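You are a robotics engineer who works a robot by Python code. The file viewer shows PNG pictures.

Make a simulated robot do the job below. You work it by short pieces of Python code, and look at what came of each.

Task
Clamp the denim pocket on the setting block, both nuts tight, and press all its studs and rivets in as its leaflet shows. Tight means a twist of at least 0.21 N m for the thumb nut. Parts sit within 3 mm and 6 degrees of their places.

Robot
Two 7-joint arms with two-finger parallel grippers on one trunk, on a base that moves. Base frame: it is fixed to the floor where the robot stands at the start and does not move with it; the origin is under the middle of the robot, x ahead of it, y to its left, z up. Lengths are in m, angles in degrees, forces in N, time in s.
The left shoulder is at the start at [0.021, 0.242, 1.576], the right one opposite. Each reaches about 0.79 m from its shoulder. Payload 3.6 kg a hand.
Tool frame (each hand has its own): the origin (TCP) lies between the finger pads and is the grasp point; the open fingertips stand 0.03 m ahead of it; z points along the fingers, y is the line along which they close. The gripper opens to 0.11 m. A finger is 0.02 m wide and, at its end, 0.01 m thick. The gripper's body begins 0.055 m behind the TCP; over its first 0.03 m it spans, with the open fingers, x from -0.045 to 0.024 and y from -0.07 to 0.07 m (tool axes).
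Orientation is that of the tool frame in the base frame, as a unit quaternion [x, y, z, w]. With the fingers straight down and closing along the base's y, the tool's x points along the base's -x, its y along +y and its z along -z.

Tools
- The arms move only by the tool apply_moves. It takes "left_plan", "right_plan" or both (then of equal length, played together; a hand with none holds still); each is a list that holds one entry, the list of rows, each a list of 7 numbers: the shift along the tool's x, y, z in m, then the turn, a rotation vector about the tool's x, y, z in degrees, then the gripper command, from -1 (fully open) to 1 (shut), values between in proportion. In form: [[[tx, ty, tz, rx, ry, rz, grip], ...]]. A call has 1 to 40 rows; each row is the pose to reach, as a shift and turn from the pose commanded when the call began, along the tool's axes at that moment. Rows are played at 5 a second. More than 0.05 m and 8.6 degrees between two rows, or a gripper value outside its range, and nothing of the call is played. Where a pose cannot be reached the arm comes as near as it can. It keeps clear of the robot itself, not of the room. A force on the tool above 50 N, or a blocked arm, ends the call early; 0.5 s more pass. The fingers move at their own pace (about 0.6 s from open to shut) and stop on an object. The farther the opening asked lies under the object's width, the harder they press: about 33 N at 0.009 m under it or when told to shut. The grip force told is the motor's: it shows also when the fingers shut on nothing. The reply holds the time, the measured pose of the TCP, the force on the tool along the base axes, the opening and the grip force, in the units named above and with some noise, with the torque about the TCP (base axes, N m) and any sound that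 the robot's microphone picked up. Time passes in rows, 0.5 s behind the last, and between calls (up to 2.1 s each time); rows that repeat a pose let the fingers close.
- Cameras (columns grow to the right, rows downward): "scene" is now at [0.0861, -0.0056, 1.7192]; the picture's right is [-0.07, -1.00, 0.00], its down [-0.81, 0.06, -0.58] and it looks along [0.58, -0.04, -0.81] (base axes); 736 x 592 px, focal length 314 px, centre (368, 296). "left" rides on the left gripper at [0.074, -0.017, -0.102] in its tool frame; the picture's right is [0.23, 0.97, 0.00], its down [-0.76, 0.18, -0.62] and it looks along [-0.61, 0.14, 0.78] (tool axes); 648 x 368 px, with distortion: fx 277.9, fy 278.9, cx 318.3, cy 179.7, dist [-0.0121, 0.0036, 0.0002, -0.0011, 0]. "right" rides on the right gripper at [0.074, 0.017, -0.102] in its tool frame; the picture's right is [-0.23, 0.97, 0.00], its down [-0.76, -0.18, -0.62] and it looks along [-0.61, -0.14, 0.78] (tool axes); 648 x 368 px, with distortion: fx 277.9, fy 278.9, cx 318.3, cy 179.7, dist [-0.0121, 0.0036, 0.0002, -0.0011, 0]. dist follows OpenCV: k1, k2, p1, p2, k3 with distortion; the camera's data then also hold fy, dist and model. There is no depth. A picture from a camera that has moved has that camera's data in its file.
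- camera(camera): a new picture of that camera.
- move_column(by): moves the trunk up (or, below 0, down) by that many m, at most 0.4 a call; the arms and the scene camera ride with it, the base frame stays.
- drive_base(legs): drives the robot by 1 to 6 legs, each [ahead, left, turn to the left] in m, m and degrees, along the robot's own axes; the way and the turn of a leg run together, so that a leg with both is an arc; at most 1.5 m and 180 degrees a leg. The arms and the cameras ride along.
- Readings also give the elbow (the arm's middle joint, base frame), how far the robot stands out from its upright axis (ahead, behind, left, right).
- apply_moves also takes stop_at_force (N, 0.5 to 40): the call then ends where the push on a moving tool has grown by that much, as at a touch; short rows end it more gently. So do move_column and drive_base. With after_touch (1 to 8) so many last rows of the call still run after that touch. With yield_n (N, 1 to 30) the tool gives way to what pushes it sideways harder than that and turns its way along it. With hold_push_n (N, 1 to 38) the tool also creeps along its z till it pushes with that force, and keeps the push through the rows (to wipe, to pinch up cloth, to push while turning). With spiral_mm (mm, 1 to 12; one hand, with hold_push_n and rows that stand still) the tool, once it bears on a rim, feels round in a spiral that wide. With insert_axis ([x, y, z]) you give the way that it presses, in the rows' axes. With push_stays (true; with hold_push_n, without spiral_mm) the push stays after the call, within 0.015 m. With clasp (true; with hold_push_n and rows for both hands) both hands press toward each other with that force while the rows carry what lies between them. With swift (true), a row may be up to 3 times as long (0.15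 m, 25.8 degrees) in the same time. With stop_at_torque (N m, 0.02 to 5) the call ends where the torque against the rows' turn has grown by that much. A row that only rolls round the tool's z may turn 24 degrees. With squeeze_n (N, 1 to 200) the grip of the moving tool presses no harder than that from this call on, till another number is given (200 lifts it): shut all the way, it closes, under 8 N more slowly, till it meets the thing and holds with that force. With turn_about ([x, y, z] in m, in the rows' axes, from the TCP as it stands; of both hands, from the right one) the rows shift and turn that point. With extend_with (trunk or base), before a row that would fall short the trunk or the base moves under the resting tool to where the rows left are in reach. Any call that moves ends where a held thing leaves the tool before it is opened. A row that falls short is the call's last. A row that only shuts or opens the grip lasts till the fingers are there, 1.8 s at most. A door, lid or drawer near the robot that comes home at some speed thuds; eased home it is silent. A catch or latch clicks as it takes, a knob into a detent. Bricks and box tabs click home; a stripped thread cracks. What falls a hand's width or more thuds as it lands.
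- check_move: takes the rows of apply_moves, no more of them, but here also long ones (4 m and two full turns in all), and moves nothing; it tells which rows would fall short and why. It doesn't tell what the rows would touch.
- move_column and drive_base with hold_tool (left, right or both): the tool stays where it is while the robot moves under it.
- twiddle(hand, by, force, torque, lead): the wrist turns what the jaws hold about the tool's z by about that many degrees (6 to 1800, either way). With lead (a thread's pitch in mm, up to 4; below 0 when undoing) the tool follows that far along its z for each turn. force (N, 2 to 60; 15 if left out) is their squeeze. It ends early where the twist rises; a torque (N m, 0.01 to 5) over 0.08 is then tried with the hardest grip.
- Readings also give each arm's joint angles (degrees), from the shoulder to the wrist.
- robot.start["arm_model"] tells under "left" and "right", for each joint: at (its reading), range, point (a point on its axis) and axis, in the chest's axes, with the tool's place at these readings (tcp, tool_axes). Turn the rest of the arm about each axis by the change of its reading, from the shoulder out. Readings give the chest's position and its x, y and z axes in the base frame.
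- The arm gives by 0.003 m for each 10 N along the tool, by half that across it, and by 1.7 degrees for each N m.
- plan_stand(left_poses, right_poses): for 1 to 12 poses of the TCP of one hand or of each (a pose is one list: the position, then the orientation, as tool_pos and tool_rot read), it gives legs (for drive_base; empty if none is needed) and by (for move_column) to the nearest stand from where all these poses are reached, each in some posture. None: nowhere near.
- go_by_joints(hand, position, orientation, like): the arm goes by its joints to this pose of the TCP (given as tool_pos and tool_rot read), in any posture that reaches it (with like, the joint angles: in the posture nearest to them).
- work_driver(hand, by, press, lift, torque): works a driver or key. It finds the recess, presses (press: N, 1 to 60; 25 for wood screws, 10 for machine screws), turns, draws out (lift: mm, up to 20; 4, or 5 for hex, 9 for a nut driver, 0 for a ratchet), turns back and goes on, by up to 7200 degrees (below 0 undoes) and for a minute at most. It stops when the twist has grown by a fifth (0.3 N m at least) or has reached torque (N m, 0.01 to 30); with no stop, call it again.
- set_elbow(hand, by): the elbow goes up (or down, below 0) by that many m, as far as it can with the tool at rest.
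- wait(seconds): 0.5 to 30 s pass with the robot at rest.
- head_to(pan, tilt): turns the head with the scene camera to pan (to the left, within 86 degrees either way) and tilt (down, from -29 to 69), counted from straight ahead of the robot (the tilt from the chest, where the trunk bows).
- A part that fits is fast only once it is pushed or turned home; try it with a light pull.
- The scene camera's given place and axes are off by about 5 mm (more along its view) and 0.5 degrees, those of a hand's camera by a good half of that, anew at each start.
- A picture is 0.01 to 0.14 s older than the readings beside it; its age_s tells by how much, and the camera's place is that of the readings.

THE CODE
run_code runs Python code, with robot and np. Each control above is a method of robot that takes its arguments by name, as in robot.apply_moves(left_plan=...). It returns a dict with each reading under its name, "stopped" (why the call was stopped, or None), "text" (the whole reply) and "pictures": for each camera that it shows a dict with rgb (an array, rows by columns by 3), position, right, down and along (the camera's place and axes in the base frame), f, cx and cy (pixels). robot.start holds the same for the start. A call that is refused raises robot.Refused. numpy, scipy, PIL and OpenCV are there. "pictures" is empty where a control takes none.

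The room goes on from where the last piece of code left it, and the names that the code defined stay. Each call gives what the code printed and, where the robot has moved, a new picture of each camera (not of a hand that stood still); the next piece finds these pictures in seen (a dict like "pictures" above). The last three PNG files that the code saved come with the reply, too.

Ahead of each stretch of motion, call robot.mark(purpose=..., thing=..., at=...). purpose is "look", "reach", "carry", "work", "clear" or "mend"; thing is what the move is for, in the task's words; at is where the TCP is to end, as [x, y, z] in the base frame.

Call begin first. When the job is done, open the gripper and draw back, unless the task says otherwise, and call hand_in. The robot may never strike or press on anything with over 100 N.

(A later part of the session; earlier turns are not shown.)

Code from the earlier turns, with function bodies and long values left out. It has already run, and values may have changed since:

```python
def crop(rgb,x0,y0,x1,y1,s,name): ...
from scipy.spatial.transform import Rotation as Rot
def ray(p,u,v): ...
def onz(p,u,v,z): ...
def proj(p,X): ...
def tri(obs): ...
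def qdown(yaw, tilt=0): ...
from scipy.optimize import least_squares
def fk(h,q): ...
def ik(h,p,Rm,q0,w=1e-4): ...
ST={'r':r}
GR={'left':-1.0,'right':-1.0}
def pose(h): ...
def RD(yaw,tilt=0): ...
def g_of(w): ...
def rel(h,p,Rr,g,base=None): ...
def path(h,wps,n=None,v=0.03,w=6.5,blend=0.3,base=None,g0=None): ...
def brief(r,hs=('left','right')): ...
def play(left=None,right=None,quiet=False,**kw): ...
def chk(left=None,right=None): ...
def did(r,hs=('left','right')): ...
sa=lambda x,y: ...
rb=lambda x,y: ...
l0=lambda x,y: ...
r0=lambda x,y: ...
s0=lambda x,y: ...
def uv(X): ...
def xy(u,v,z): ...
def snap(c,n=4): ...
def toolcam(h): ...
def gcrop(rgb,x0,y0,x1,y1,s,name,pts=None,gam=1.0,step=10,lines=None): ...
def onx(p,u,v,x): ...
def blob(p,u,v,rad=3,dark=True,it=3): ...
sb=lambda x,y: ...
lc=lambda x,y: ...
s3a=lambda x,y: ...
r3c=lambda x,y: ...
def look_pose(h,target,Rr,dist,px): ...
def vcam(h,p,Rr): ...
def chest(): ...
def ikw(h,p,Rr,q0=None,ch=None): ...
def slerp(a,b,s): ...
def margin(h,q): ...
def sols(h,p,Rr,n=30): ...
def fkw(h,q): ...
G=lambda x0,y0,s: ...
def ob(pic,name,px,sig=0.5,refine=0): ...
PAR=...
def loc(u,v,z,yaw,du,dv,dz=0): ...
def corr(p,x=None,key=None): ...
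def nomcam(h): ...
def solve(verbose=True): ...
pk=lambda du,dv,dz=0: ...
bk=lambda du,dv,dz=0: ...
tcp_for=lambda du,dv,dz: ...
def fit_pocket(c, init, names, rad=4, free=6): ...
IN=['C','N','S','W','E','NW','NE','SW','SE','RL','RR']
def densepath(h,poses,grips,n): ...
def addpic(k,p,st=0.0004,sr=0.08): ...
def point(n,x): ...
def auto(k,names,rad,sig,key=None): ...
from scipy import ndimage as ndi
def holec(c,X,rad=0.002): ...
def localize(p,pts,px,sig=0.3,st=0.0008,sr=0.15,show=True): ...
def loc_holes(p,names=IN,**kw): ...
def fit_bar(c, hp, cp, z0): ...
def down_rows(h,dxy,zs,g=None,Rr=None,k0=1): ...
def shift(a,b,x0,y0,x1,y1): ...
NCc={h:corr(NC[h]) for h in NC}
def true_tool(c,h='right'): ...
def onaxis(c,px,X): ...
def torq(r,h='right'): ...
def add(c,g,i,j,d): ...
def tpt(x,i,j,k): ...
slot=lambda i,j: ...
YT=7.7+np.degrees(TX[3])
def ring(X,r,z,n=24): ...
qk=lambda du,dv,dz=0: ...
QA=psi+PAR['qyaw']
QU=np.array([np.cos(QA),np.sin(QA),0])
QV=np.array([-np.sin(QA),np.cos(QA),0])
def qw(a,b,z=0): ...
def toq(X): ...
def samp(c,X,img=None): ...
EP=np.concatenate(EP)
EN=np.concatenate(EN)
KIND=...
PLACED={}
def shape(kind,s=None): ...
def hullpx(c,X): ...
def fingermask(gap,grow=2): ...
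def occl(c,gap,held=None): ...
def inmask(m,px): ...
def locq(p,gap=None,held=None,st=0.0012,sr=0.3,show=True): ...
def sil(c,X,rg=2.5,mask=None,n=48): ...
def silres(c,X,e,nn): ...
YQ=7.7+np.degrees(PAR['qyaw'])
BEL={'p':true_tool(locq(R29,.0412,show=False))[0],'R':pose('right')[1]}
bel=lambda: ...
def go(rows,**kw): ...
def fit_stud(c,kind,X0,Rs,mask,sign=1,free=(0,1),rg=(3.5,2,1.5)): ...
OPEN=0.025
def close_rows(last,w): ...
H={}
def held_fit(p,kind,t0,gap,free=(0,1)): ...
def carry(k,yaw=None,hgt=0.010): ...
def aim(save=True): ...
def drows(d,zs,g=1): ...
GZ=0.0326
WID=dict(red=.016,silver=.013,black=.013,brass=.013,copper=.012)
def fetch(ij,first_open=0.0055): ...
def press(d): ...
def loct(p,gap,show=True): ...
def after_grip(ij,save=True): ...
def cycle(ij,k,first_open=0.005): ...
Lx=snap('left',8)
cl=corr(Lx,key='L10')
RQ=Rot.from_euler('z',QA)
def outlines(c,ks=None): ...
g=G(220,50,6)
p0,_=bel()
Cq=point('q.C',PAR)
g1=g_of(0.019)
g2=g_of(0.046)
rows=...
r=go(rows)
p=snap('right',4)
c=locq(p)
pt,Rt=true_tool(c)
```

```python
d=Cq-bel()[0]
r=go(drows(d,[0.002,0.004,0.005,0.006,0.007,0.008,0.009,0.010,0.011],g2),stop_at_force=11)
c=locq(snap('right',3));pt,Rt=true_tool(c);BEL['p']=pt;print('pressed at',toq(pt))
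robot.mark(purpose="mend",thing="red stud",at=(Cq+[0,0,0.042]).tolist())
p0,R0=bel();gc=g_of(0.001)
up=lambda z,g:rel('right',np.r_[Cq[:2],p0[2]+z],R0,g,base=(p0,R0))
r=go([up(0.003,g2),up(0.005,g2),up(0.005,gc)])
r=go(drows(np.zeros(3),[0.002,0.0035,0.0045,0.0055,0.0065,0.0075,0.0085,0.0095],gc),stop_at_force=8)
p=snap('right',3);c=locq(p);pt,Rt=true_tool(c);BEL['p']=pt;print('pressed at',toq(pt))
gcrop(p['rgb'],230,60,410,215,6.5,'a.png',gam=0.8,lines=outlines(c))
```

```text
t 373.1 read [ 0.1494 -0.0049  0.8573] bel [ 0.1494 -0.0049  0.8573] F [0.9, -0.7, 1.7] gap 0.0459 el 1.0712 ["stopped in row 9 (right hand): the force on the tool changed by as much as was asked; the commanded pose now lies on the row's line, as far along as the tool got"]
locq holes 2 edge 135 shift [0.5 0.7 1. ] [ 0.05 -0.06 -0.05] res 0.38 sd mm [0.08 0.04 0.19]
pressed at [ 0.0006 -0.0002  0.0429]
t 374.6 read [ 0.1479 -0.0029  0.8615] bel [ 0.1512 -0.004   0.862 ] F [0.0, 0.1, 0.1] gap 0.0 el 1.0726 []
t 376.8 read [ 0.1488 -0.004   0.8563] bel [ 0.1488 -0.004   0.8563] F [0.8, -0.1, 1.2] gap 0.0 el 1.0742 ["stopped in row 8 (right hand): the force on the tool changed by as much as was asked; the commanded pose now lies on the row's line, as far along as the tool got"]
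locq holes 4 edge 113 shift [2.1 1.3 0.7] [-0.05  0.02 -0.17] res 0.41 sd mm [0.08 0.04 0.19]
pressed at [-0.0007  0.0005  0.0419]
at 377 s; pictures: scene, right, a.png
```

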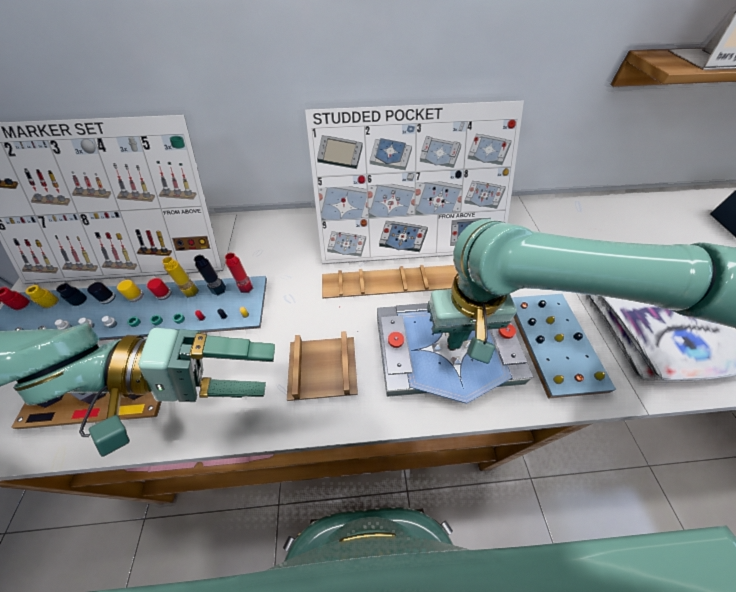

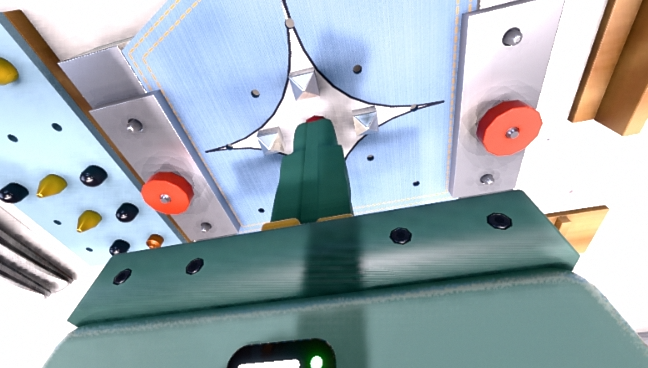

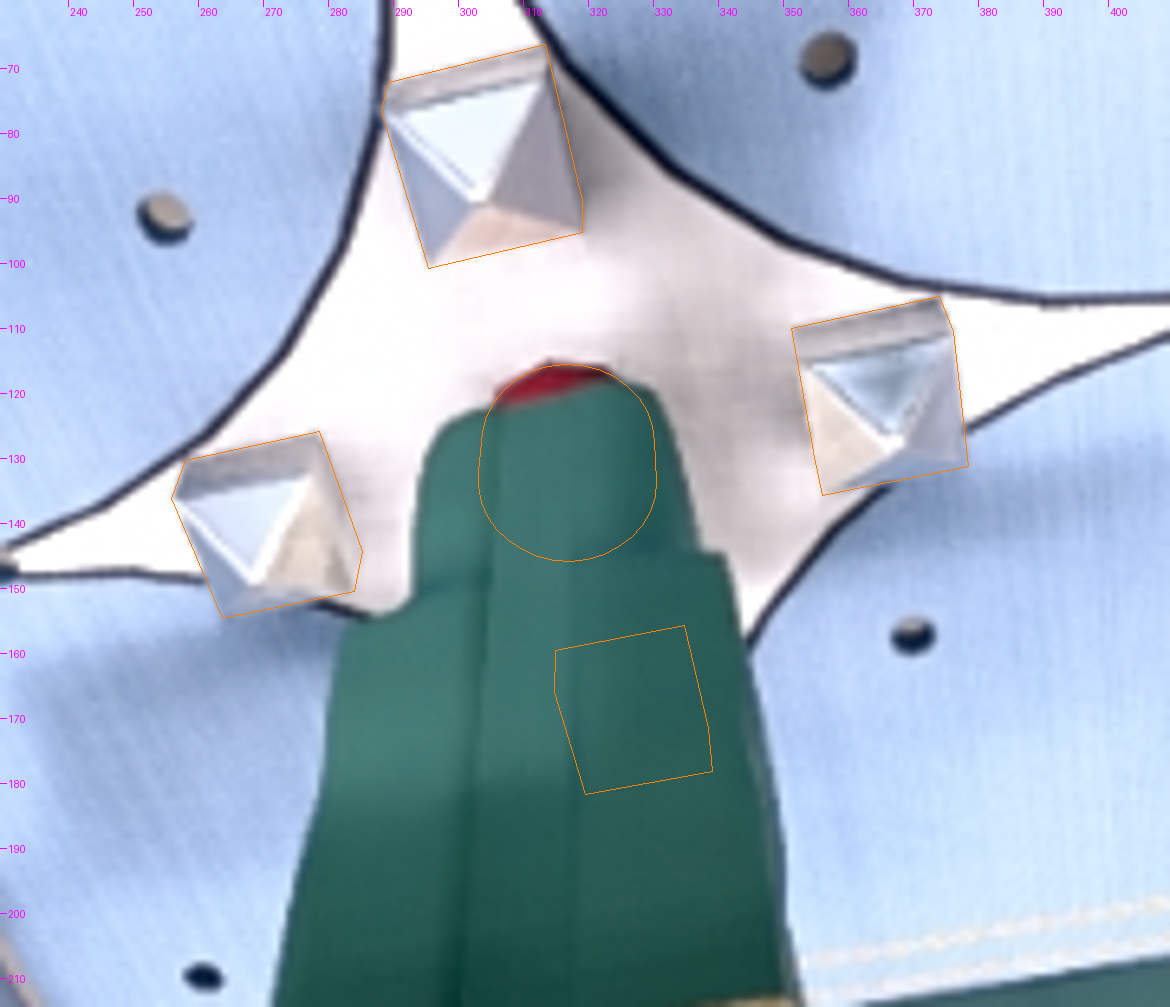

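```python
def locq(p,gap=None,held=None,st=0.0012,sr=0.3,show=True):
    gap=ST['r']['right_finger_gap'] if gap is None else gap
    c0=corr(p);A=np.array([c0['right'],c0['down'],c0['along']]).T
    def mk(x):
        q=dict(c0);q['position']=c0['position']+x[:3];B=Rot.from_rotvec(x[3:]).as_matrix()@A
        q['right'],q['down'],q['along']=B.T;return q
    gimg=ndi.spline_filter(p['rgb'].astype(float).mean(2),3);x=np.zeros(6);fm=fingermask(gap,3)
    for it,rg in enumerate((0.003,0.002,0.0012,0.001)):
        c=mk(x);m=occl(c,gap,held);hp=[];hx=[];D_=[]
        for k in IN:
            X=point('q.'+k,PAR)
            if k in PLACED or inmask(m,proj(c,ring(X,0.003,0,8))).any():continue
            h=holec(c,X)
            if h is not None:hp.append(X);hx.append(h[0])
        for k,kind in PLACED.items():
            if kind=='red' or (held is not None and k==H.get('k')):continue
            X=RQ.apply(shape(kind))+point('q.'+k,PAR)
            if ((X-c['position'])@c['along']).min()<0.05 or inmask(fm,hullpx(c,X)).mean()>0.3:continue
            if kind=='silver' and it<2:continue
            D_.append((X,*sil(c,X,rg*1500,fm,24)))
        t=np.arange(-rg-0.001,rg+0.00101,0.0001);Pq=EP[:,None,:]+t[None,:,None]*EN[:,None,:];X=qw(Pq[...,0],Pq[...,1])
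        px=proj(c,X.reshape(-1,3));I=ndi.map_coordinates(gimg,[px[:,1],px[:,0]],order=3,prefilter=False,mode='nearest').reshape(X.shape[:2])
        bad=inmask(m,px).reshape(X.shape[:2]).any(1)
        k=I[:,10:-10].argmin(1)+10;ii=np.arange(len(k));dep=np.minimum(I[ii,k-10],I[ii,k+10])-I[ii,k]
        ok=~bad&(dep>22)&(k>10)&(k<len(t)-11)
        opx=px.reshape(len(k),-1,2)[ii,k][ok];E0=qw(EP[ok,0],EP[ok,1]);tg_=qw(EP[ok,0]+0.0005*EN[ok,1],EP[ok,1]-0.0005*EN[ok,0])
        if ok.sum()>1:
            d=proj(c,tg_)-proj(c,E0);nn=np.c_[-d[:,1],d[:,0]];nn/=np.linalg.norm(nn,axis=1)[:,None]
        def f(y):
            q=mk(y);o=[y[:3]/st,y[3:]/np.radians(sr)]
            if hp:o.append(((np.atleast_2d(proj(q,hp))-hx)/0.2).ravel())
            if ok.sum()>1:o.append(((proj(q,E0)-opx)*nn).sum(1)/0.45)
            o+=[silres(q,X_,e_,n_)/0.9 for X_,e_,n_ in D_ if len(e_)]
            return np.concatenate(o)
        s=least_squares(f,x,x_scale=1e-3,loss='soft_l1',f_scale=1.2);x=s.x
    c=mk(x);cov=np.linalg.inv(s.jac.T@s.jac)
    tip=lambda y:(lambda a:a[0]+a[1].apply([0,0,0.04]))(true_tool(mk(y)))
    J=np.array([(tip(x+1e-5*np.eye(6)[i])-tip(x))/1e-5 for i in range(6)]).T;sd=np.sqrt(np.diag(J@cov@J.T))
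    c['sd']=sd;c['opx']=opx
    if show:print(f'locq holes {len(hp)} edge {ok.sum()} studs {len(D_)} shift',(x[:3]*1000).round(1),np.degrees(x[3:]).round(2),'res',np.sqrt((s.fun[6:]**2).mean()).round(2),'sd mm',(sd*1000).round(2))
    return c
print(toq(true_tool(locq(p))[0]))
def fetch(ij,first_open=0.004):
    kind=KIND[ij];tg=slot(*ij)+[0,0,GZ];p0,_=bel()
    robot.mark(purpose="reach",thing=kind+(" rivet" if kind=='copper' else " stud"),at=tg.tolist())
    if first_open:
        g1=g_of(ST['r']['right_finger_gap']+first_open);pre=[[0,0,0,0,0,0,g1]]*2
    else:g1=GR['right'];pre=[]
    rows=pre+path('right',[(np.r_[p0[:2],0.889],None,None),(np.r_[tg[:2],0.882],RD(YT),g_of(OPEN)),(tg,None,None)],base=bel(),v=0.03,blend=0.36,g0=g1)
    rows+=close_rows(rows[-1],WID[kind])
    t=chk(right=rows);assert 'every row' in t,t
    r=go(rows);assert r['stopped'] is None
    assert abs(r['right_finger_gap']-WID[kind])<0.0025,'grip width'
    after_grip(ij)
    assert 'heard' not in r['text'],'a sound'
ok=cycle((4,1),'NW',0)
```

```text
locq holes 4 edge 114 studs 3 shift [2.2 1.3 0.7] [-0.06  0.06 -0.18] res 0.47 sd mm [0.08 0.04 0.18]
[-0.0007  0.0005  0.0419]
== black (4, 1) -> NW
t 381.1 read [ 0.2314 -0.209   0.8306] bel [ 0.2345 -0.208   0.8304] F [0.1, 0.1, 0.1] gap 0.0126 el 1.0862 []
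loct studs 3 holes 0 shift [-1.24 -0.27  0.08] 0.06 res 0.31
stud base in tool: by grid [-1.27  0.09 32.08] by outline [-0.48  0.38 32.08] 30 0.54
t 384.6 read [0.1794 0.0222 0.8565] bel [0.1786 0.0239 0.8562] F [0.1, -0.8, -0.5] gap 0.0126 el 1.0719 []
locq holes 4 edge 111 studs 3 shift [ 1.5  0.1 -0.1] [ 0.16  0.14 -0.12] res 0.39 sd mm [0.06 0.05 0.21]
held [-0.57  0.58 32.08] 28 0.62 | true-bel [ 1.8 -0.8  0.6]
to hole (u,v,z) mm [ -1.72   0.82 -10.61] yaw [0.19 0.16 0.2 ]
t 386.9 read [0.175  0.0253 0.8467] bel [0.175  0.0253 0.8467] F [-1.1, -0.9, 2.0] gap 0.0126 el 1.0655 ['heard: snap', "stopped in row 9 (right hand): the force on the tool changed by as much as was asked; the commanded pose now lies on the row's line, as far along as the tool got"]
locq holes 4 edge 115 studs 3 shift [ 0.6 -0.8  0.5] [ 0.05  0.18 -0.08] res 0.52 sd mm [0.07 0.07 0.2 ]
held [-0.41  0.3  32.08] 30 0.51 | true-bel [ 3.5 -0.4 -0.4]
to hole (u,v,z) mm [ 0.46 -0.31 -0.16] yaw [ 0.18  0.27 -0.25]
SEATED NW
at 387 s; pictures: scene, right, c.png, a.png
```

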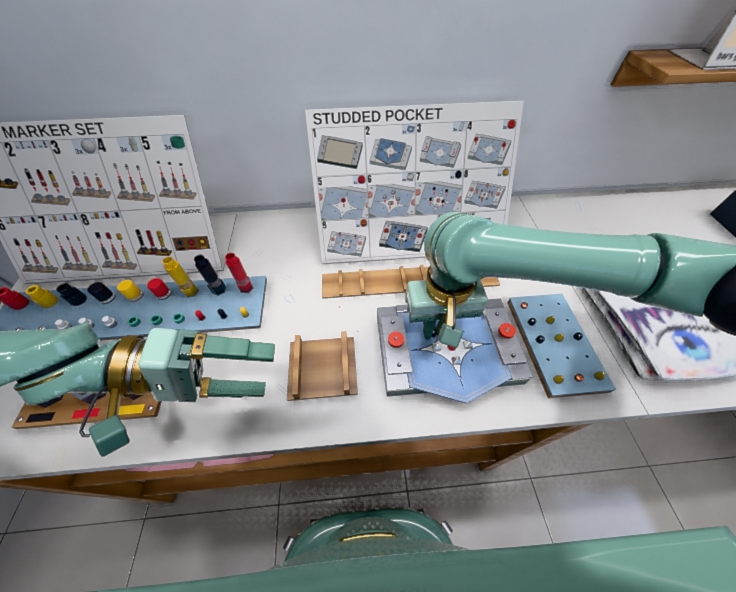

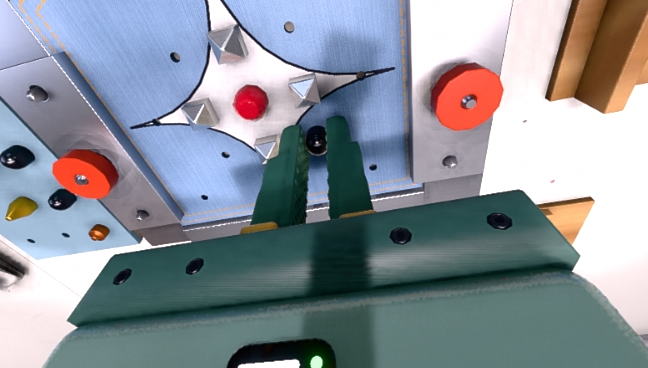

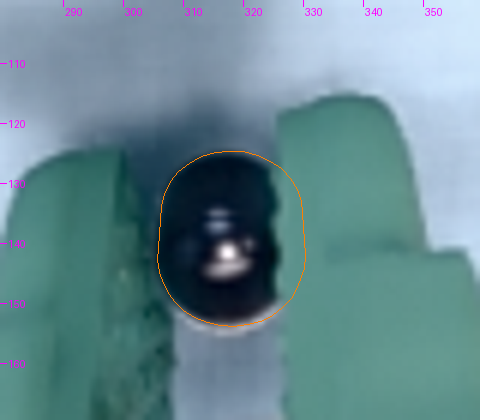

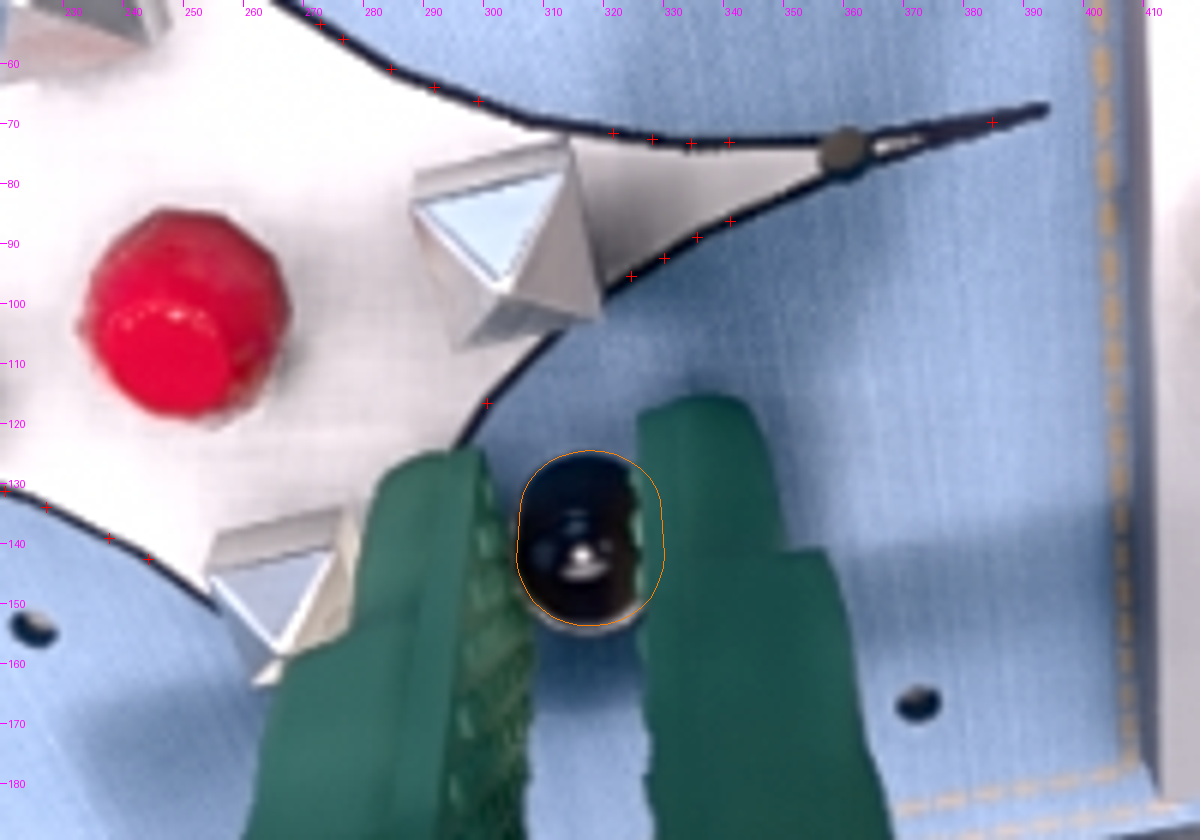

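```python
BIAS=dict(black=-0.0004,silver=0,brass=0,copper=0,red=0)
def aim(save=True):
    gap=ST['r']['right_finger_gap'];p=snap('right',4)
    t,n,res,h,e=held_fit(p,H['kind'],H['t'],gap)
    c=locq(p,gap,(H['kind'],t));pt,Rt=true_tool(c)
    print('held',(t*1000).round(2),n,round(res,2),'| true-bel',((pt-BEL['p'])*1000).round(1))
    t=t.copy();t[1]=0;H['t2']=t.copy();t[0]+=BIAS[H['kind']]
    BEL['p']=pt;H['Rt']=Rt;H['c']=c
    X=point('q.'+H['k'],PAR);base=pt+Rt.apply(t);d=X-base
    print('to hole (u,v,z) mm',(np.array([d@QU,d@QV,d[2]])*1000).round(2),'yaw',(Rt*RD(YQ).inv()).as_euler('ZYX',degrees=True).round(2))
    if save:gcrop(p['rgb'],220,50,420,190,5,'a.png',gam=0.8,lines=[np.r_[h,h[:1]]],pts=c['opx'][::3] if len(c['opx']) else None)
    return d
def cycle(ij,k,first_open=0.004):
    print('==',KIND[ij],ij,'->',k)
    fetch(ij,first_open);carry(k);d=aim()
    if np.linalg.norm(d[:2])>0.003 or H['c']['sd'][:2].max()>0.00035 or abs(H['t2'][0]-H['t'][0])>0.0007:
        print('check before pressing');H['d']=d;return False
    return press(d)
ok=cycle((3,0),'NE') and cycle((2,0),'SW') and cycle((2,2),'SE')
```

```text
== black (3, 0) -> NE
t 391.6 read [ 0.1928 -0.1726  0.8327] bel [ 0.1962 -0.1721  0.8304] F [0.7, 0.3, 0.0] gap 0.0123 el 1.0931 []
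loct studs 4 holes 0 shift [-0.53  0.22  0.99] -0.12 res 0.32
stud base in tool: by grid [-0.49 -0.31 32.99] by outline [-0.72  0.5  32.99] 28 0.43
t 394.1 read [ 0.1744 -0.031   0.8576] bel [ 0.1786 -0.0321  0.8571] F [0.0, 0.3, 0.9] gap 0.0123 el 1.081 []
locq holes 2 edge 117 studs 4 shift [1.4 1.2 0.8] [-0.17 -0.02 -0.25] res 0.42 sd mm [0.06 0.04 0.19]
held [-0.81  0.46 32.99] 28 0.49 | true-bel [-1.6  0.5  1.2]
to hole (u,v,z) mm [  1.09  -0.43 -11.19] yaw [-0.28  0.07 -0.07]
t 396.4 read [ 0.1772 -0.0322  0.847 ] bel [ 0.1772 -0.0322  0.847 ] F [-2.8, 0.7, 2.1] gap 0.0123 el 1.075 ['heard: snap', "stopped in row 9 (right hand): the force on the tool changed by as much as was asked; the commanded pose now lies on the row's line, as far along as the tool got"]
locq holes 2 edge 110 studs 3 shift [-1.   1.   0.4] [-0.11  0.07 -0.25] res 0.5 sd mm [0.06 0.06 0.19]
held [-0.61  0.16 32.99] 28 0.47 | true-bel [ 1.3  0.7 -0.3]
to hole (u,v,z) mm [-0.16 -0.24  0.35] yaw [-0.28  0.19  0.11]
SEATED NE
== black (2, 0) -> SW
t 400.7 read [ 0.1556 -0.1732  0.8301] bel [ 0.1582 -0.1724  0.8304] F [-0.6, 0.0, -0.2] gap 0.0123 el 1.1012 []
loct studs 3 holes 0 shift [-0.17 -0.35  0.87] 0.45 res 0.41
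stud base in tool: by grid [-0.26  0.31 32.87] by outline [-0.01  0.26 32.87] 28 0.38
t 403.8 read [0.1218 0.0231 0.8555] bel [0.1231 0.0238 0.857 ] F [-0.3, -0.8, -0.8] gap 0.0123 el 1.0687 []
locq holes 1 edge 76 studs 0 shift [ 0.3 -0.3 -0.2] [ 0.17  0.   -0.08] res 0.36 sd mm [0.24 0.11 0.37]
held [-0.19  0.12 32.87] 29 0.4 | true-bel [-0.3 -0.2 -1.6]
to hole (u,v,z) mm [-0.09  0.08 -8.37] yaw [-0.03  0.3   0.33]
t 406.5 read [0.1213 0.0236 0.8462] bel [0.1213 0.0236 0.8462] F [-0.8, 2.8, 1.3] gap 0.0123 el 1.0655 ['heard: snap', "stopped in row 10 (right hand): the force on the tool changed by as much as was asked; the commanded pose now lies on the row's line, as far along as the tool got"]
locq holes 1 edge 77 studs 0 shift [ 0.2 -0.8 -0.4] [ 0.04  0.02 -0.  ] res 0.37 sd mm [0.25 0.12 0.36]
held [ 0.02  0.16 32.87] 28 0.41 | true-bel [ 1.8  0.6 -0. ]
to hole (u,v,z) mm [-0.44 -0.06  0.82] yaw [-0.09 -0.03  0.04]
SEATED SW
== black (2, 2) -> SE
t 411.8 read [ 0.1575 -0.2445  0.8316] bel [ 0.1587 -0.2446  0.8304] F [-0.8, -0.9, 1.6] gap 0.0121 el 1.1219 ['heard: pop']
loct studs 2 holes 0 shift [0.98 0.35 0.57] 0.02 res 0.34
stud base in tool: by grid [ 1.   -0.16 32.57] by outline [ 1.26  0.28 32.57] 28 0.61
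Traceback (most recent call last):
  File "code83", line 20, in <module>
    ok=cycle((3,0),'NE') and cycle((2,0),'SW') and cycle((2,2),'SE')
                                                   ~~~~~^^^^^^^^^^^^
  File "code83", line 16, in cycle
    fetch(ij,first_open);carry(k);d=aim()
    ~~~~~^^^^^^^^^^^^^^^
  File "code82", line 56, in fetch
    assert 'heard' not in r['text'],'a sound'
           ^^^^^^^^^^^^^^^^^^^^^^^^
AssertionError: a sound
at 412 s; pictures: scene, right, a.png, c.png
```

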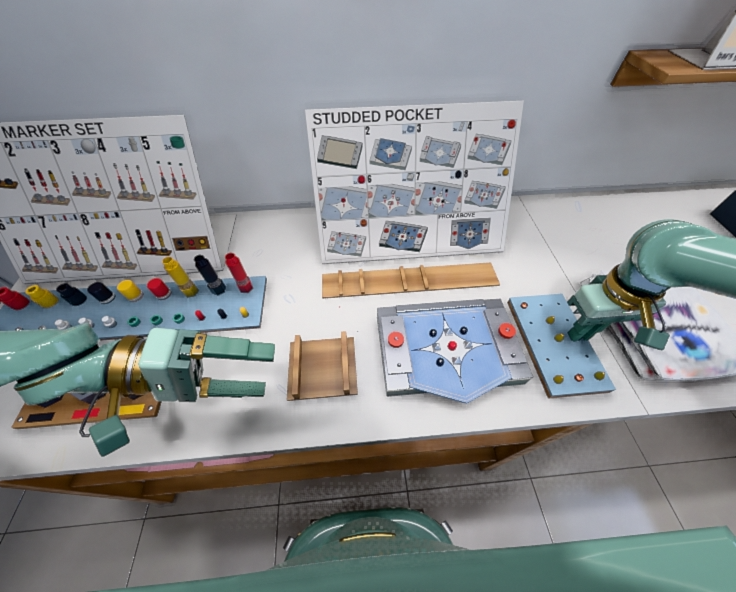

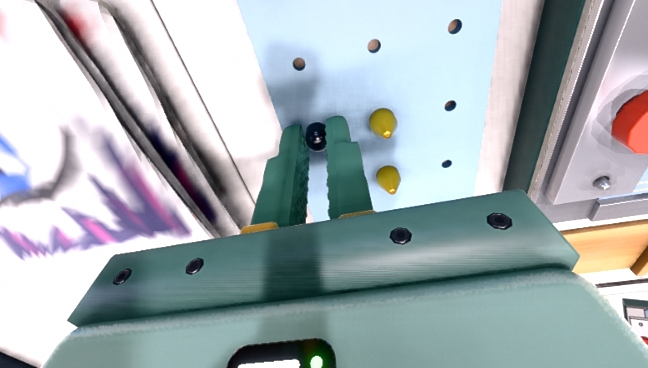

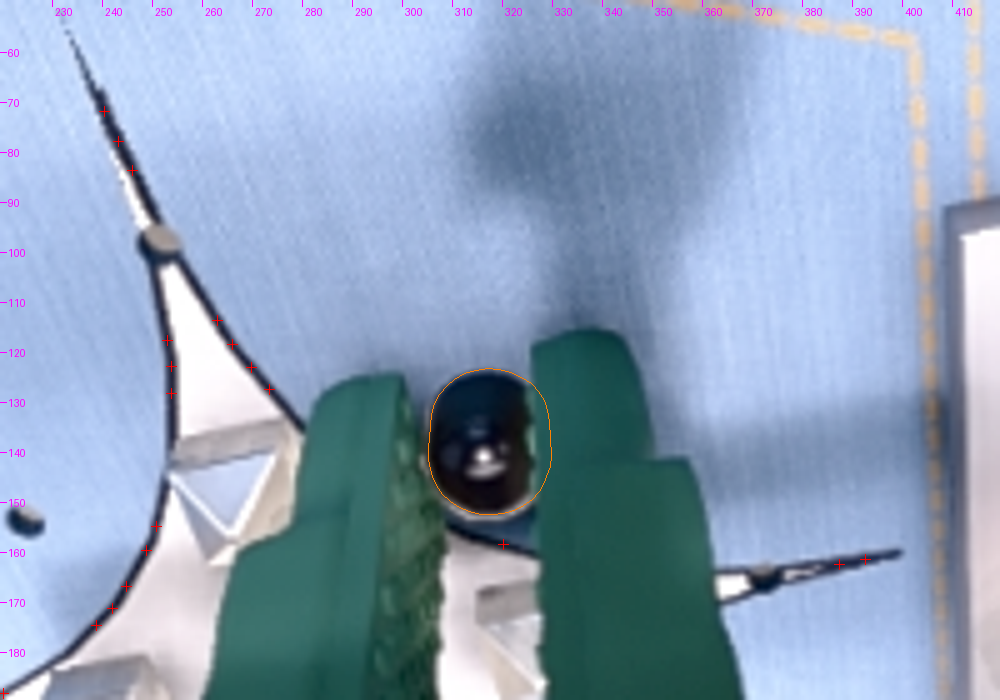

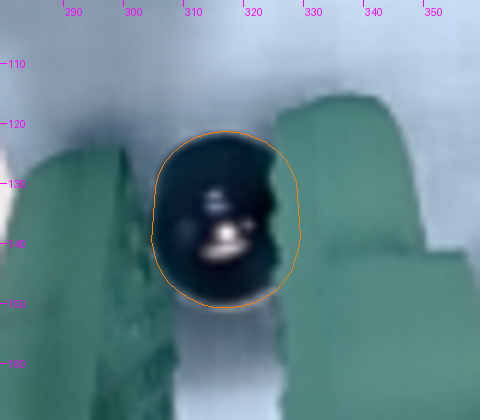

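```python
Lx=snap('left',10);cl=corr(Lx,key='L10')
gcrop(Lx['rgb'],285,40,335,115,16,'a.png',gam=0.9,lines=outlines(cl))
gcrop(Lx['rgb'],285,40,335,115,16,'c.png',gam=0.9)
Sx=snap('scene',10);cs=corr(Sx,key='S10')
gcrop(Sx['rgb'],420,318,485,378,16,'b.png',gam=0.9,lines=outlines(cs))
```

```text
at 412 s; pictures: a.png, c.png, b.png
```

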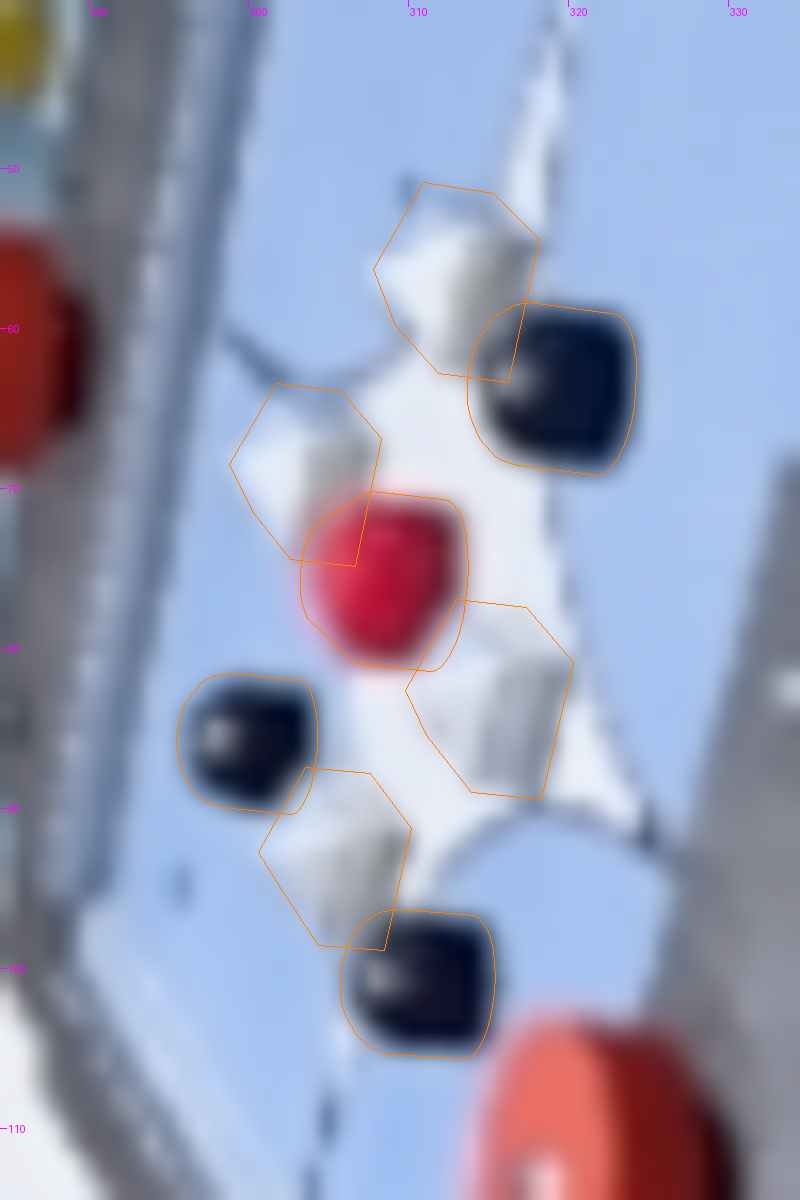

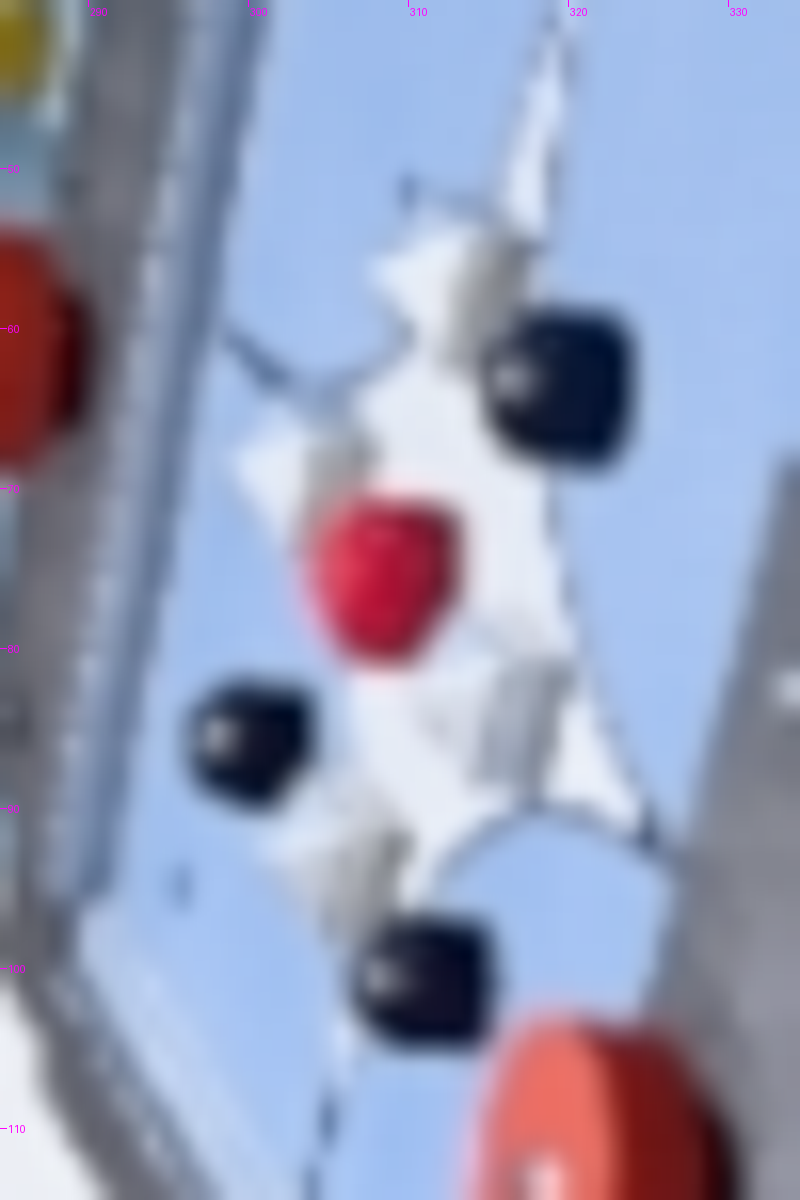

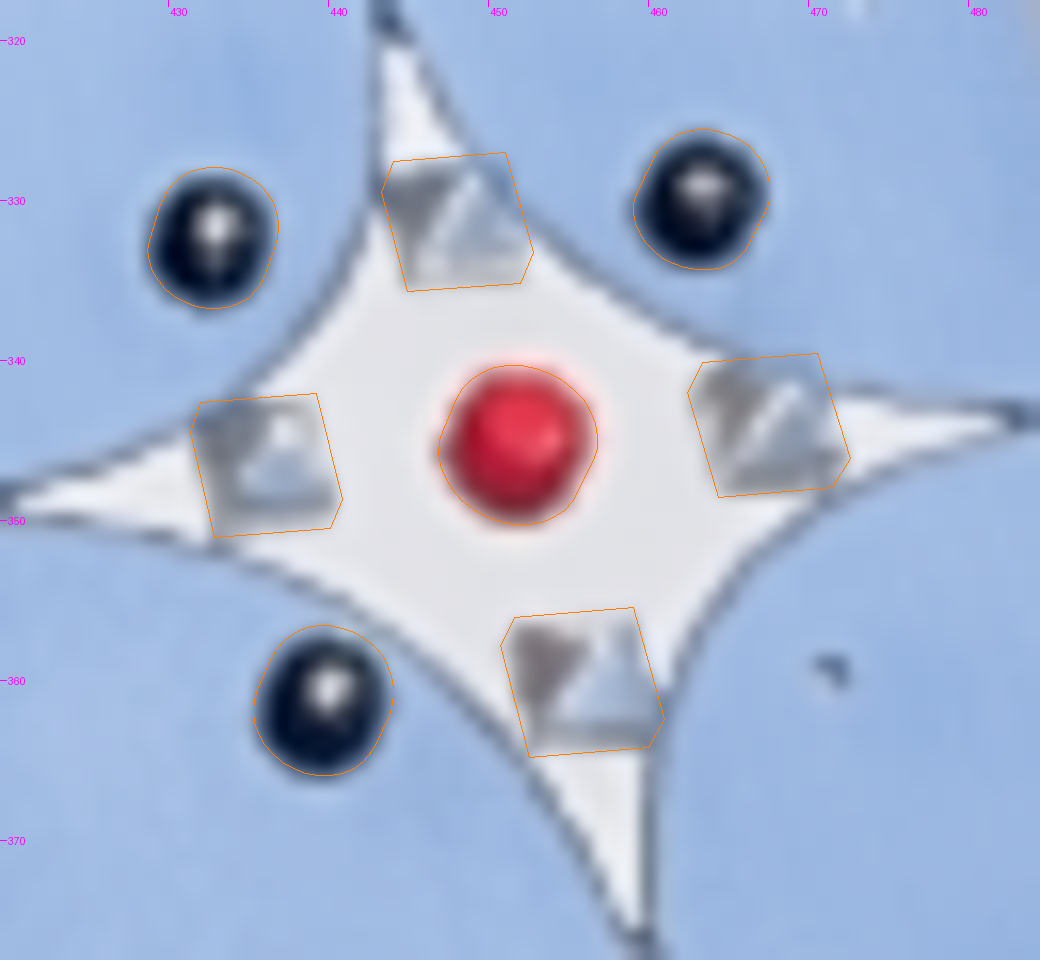

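```python
Sq=point('q.S',PAR);p0,_=bel();Rn=RD(YQ);hov=Sq-0.0118*QV+[0,0,0.0429+0.006]
robot.mark(purpose="mend",thing="silver stud nearest the pocket's tip",at=(hov-[0,0,0.006]).tolist())
H['k']='SE'
r=go(path('right',[(np.r_[p0[:2],0.889],None,None),(np.r_[hov[:2],0.887],Rn,None),(hov,None,None)],base=bel(),v=0.03,blend=0.42))
p=snap('right',4);c=locq(p,None,(H['kind'],H['t']));pt,Rt=true_tool(c);BEL['p']=pt;d=hov-pt;print(d)
assert np.linalg.norm(d[:2])<0.003
h=0.006-d[2]
r=go(drows(d,[h-0.004,h-0.002,h-0.001,h,h+0.001,h+0.002,h+0.003,h+0.004,h+0.005]),stop_at_force=9)
p=snap('right',4);c=locq(p,None,(H['kind'],H['t']));pt,Rt=true_tool(c);BEL['p']=pt;print(toq(pt))
gcrop(p['rgb'],250,80,410,215,6.5,'a.png',gam=0.8,lines=outlines(c))
```

```text
t 415.1 read [ 0.1201 -0.0167  0.863 ] bel [ 0.1232 -0.0159  0.863 ] F [0.0, -0.2, -0.9] gap 0.0121 el 1.0773 []
locq holes 0 edge 86 studs 3 shift [0.3 0.2 1.1] [ 0.01  0.01 -0.24] res 0.43 sd mm [0.23 0.06 0.42]
[ 0.0016  0.0006 -0.0003]
t 417.2 read [ 0.122  -0.0169  0.8567] bel [ 0.122  -0.0169  0.8567] F [1.3, 0.3, 2.2] gap 0.0121 el 1.0714 ['heard: snap', "stopped in row 8 (right hand): the force on the tool changed by as much as was asked; the commanded pose now lies on the row's line, as far along as the tool got"]
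locq holes 0 edge 88 studs 2 shift [1.1 0.5 0.3] [-0.08  0.09 -0.12] res 0.48 sd mm [0.22 0.06 0.39]
[-0.0271 -0.012   0.043 ]
at 417 s; pictures: scene, right, a.png
```

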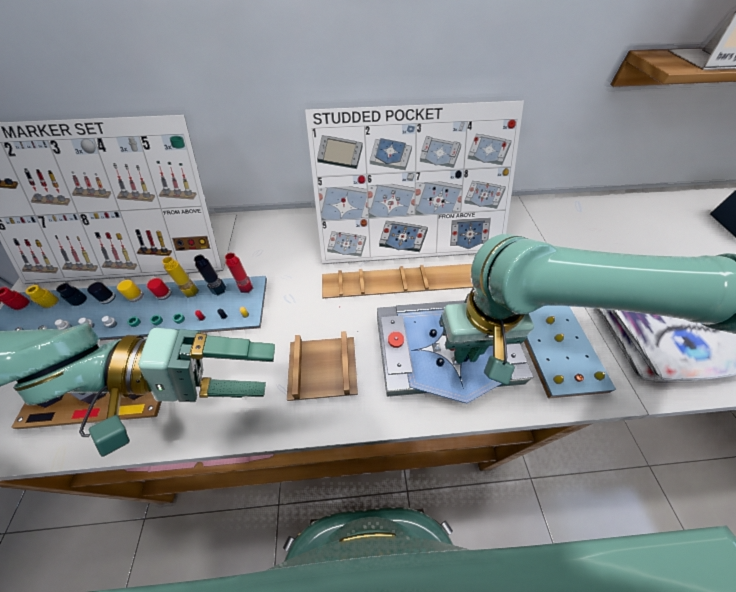

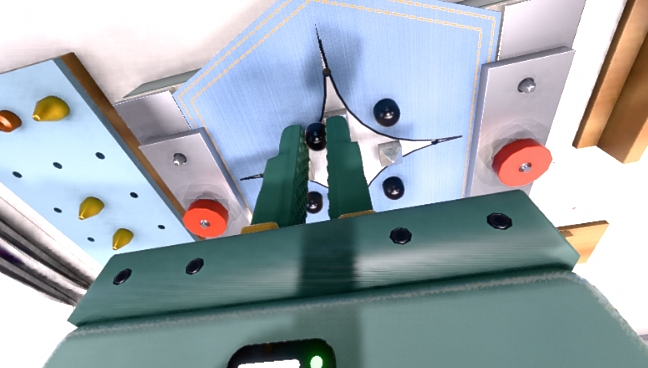

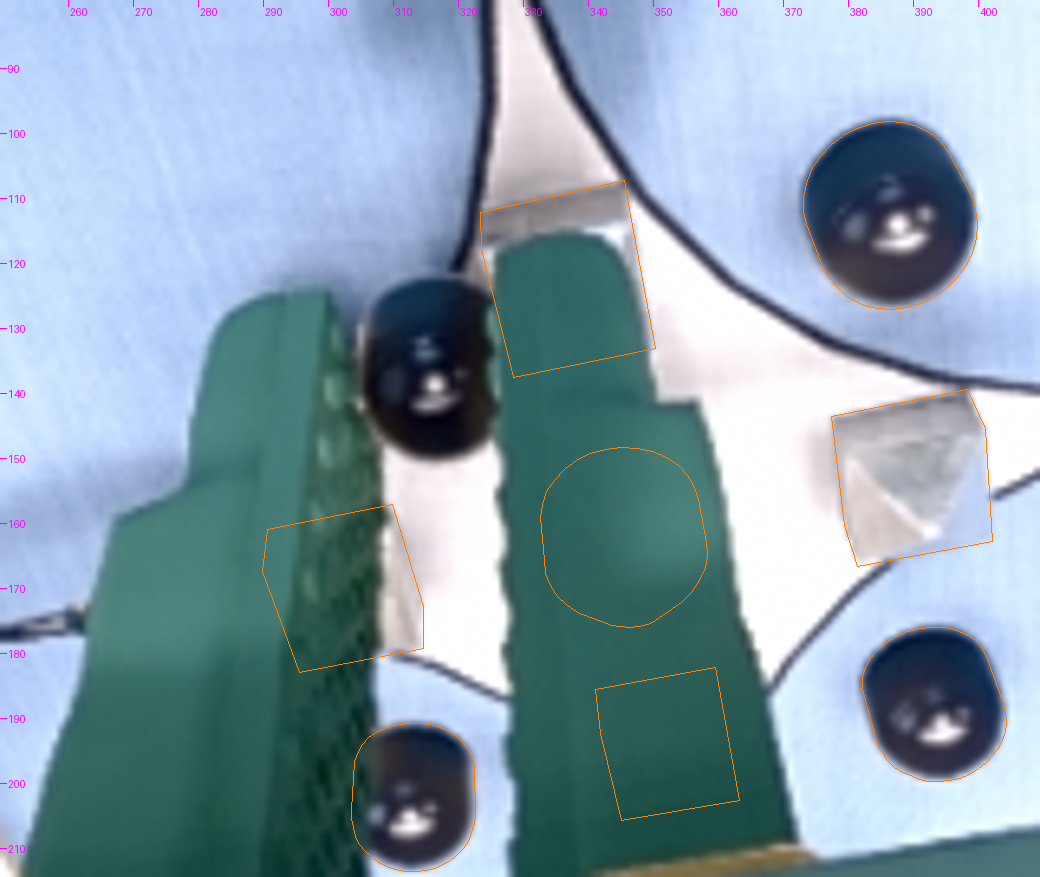

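```python
p0,R0=bel();X=point('q.SE',PAR);Rn=RD(YQ);hov=X+[0,0,0.010]-Rn.apply(H['t']*[1,0,1]+[BIAS['black'],0,0]);H['R']=Rn
robot.mark(purpose="carry",thing="black stud",at=(hov-[0,0,0.01]).tolist())
r=go(path('right',[(p0+[0,0,0.005],None,None),(hov+[0,0,0.005],Rn,None),(hov,None,None)],base=bel(),v=0.006,blend=0.3))
d=aim()
if np.linalg.norm(d[:2])<0.003 and H['c']['sd'][:2].max()<0.00035: ok=press(d)
```

```text
t 418.7 read [ 0.1214 -0.0318  0.8558] bel [ 0.1242 -0.0321  0.8567] F [0.5, 0.2, -0.3] gap 0.0121 el 1.0756 []
locq holes 0 edge 82 studs 3 shift [0.6 0.5 1. ] [ 0.08  0.14 -0.23] res 0.39 sd mm [0.25 0.1  0.5 ]
held [ 1.18  0.64 32.57] 28 0.58 | true-bel [-0.4  0.1  0.7]
to hole (u,v,z) mm [  0.39  -0.   -10.69] yaw [-0.25  0.09 -0.23]
t 420.9 read [ 0.1228 -0.0319  0.849 ] bel [ 0.1228 -0.0319  0.849 ] F [-0.7, -1.3, 1.2] gap 0.0121 el 1.0711 ['heard: snap', "stopped in row 8 (right hand): the force on the tool changed by as much as was asked; the commanded pose now lies on the row's line, as far along as the tool got"]
locq holes 0 edge 83 studs 2 shift [0.4 0.6 0.2] [ 0.01  0.1  -0.22] res 0.46 sd mm [0.26 0.11 0.47]
held [ 1.57  0.71 32.57] 29 0.63 | true-bel [ 0.9  0.1 -1.3]
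to hole (u,v,z) mm [ 0.87 -0.01 -1.04] yaw [-0.25  0.21 -0.26]
NOT SEATED SE
at 421 s; pictures: scene, right, a.png
```

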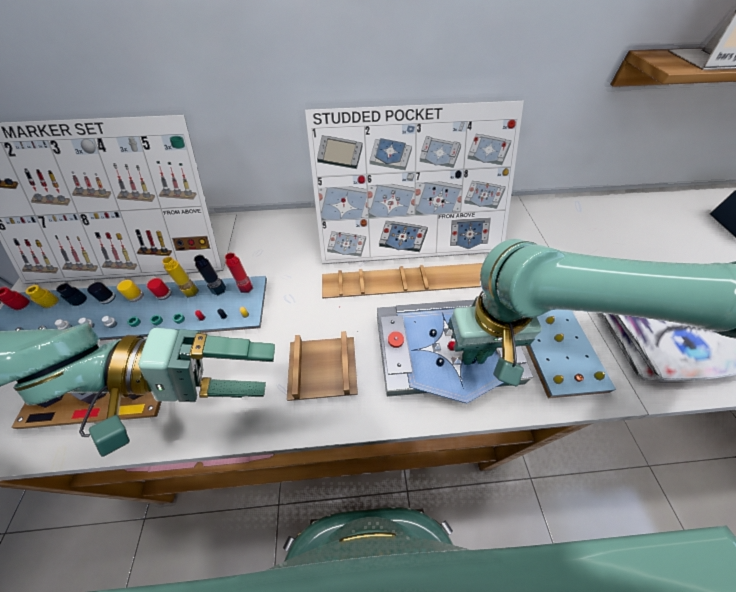

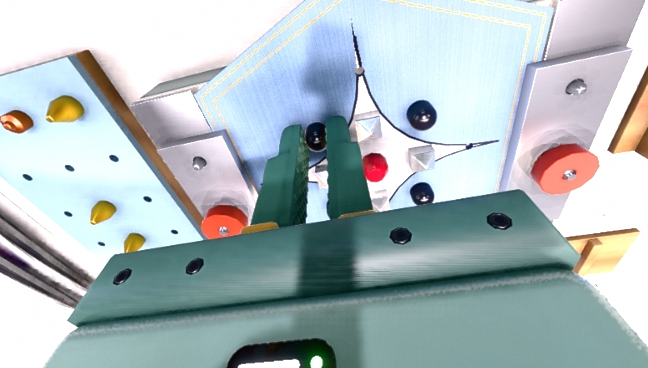

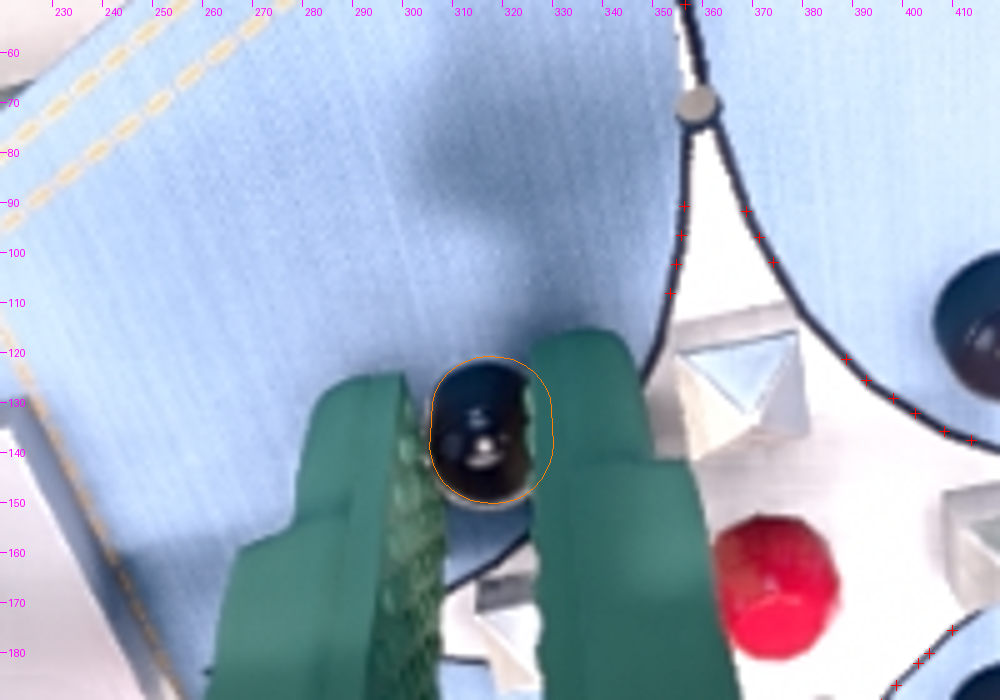

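```python
r=go(drows(np.zeros(3),[0.001,0.002,0.003,0.004]),stop_at_force=8)
d2=aim()
```

```text
t 422.4 read [ 0.1228 -0.0319  0.849 ] bel [ 0.1228 -0.0319  0.849 ] F [-2.3, -1.3, 1.9] gap 0.0121 el 1.0711 ["stopped in row 4 (right hand): the force on the tool changed by as much as was asked; the commanded pose now lies on the row's line, as far along as the tool got"]
locq holes 0 edge 83 studs 2 shift [0.3 0.6 0.2] [ 0.01  0.11 -0.22] res 0.46 sd mm [0.26 0.11 0.47]
held [ 1.21  0.27 32.57] 27 0.7 | true-bel [ 0.9  0.1 -1.3]
to hole (u,v,z) mm [ 0.51 -0.01 -1.04] yaw [-0.25  0.2  -0.26]
at 422 s; pictures: scene, a.png
```

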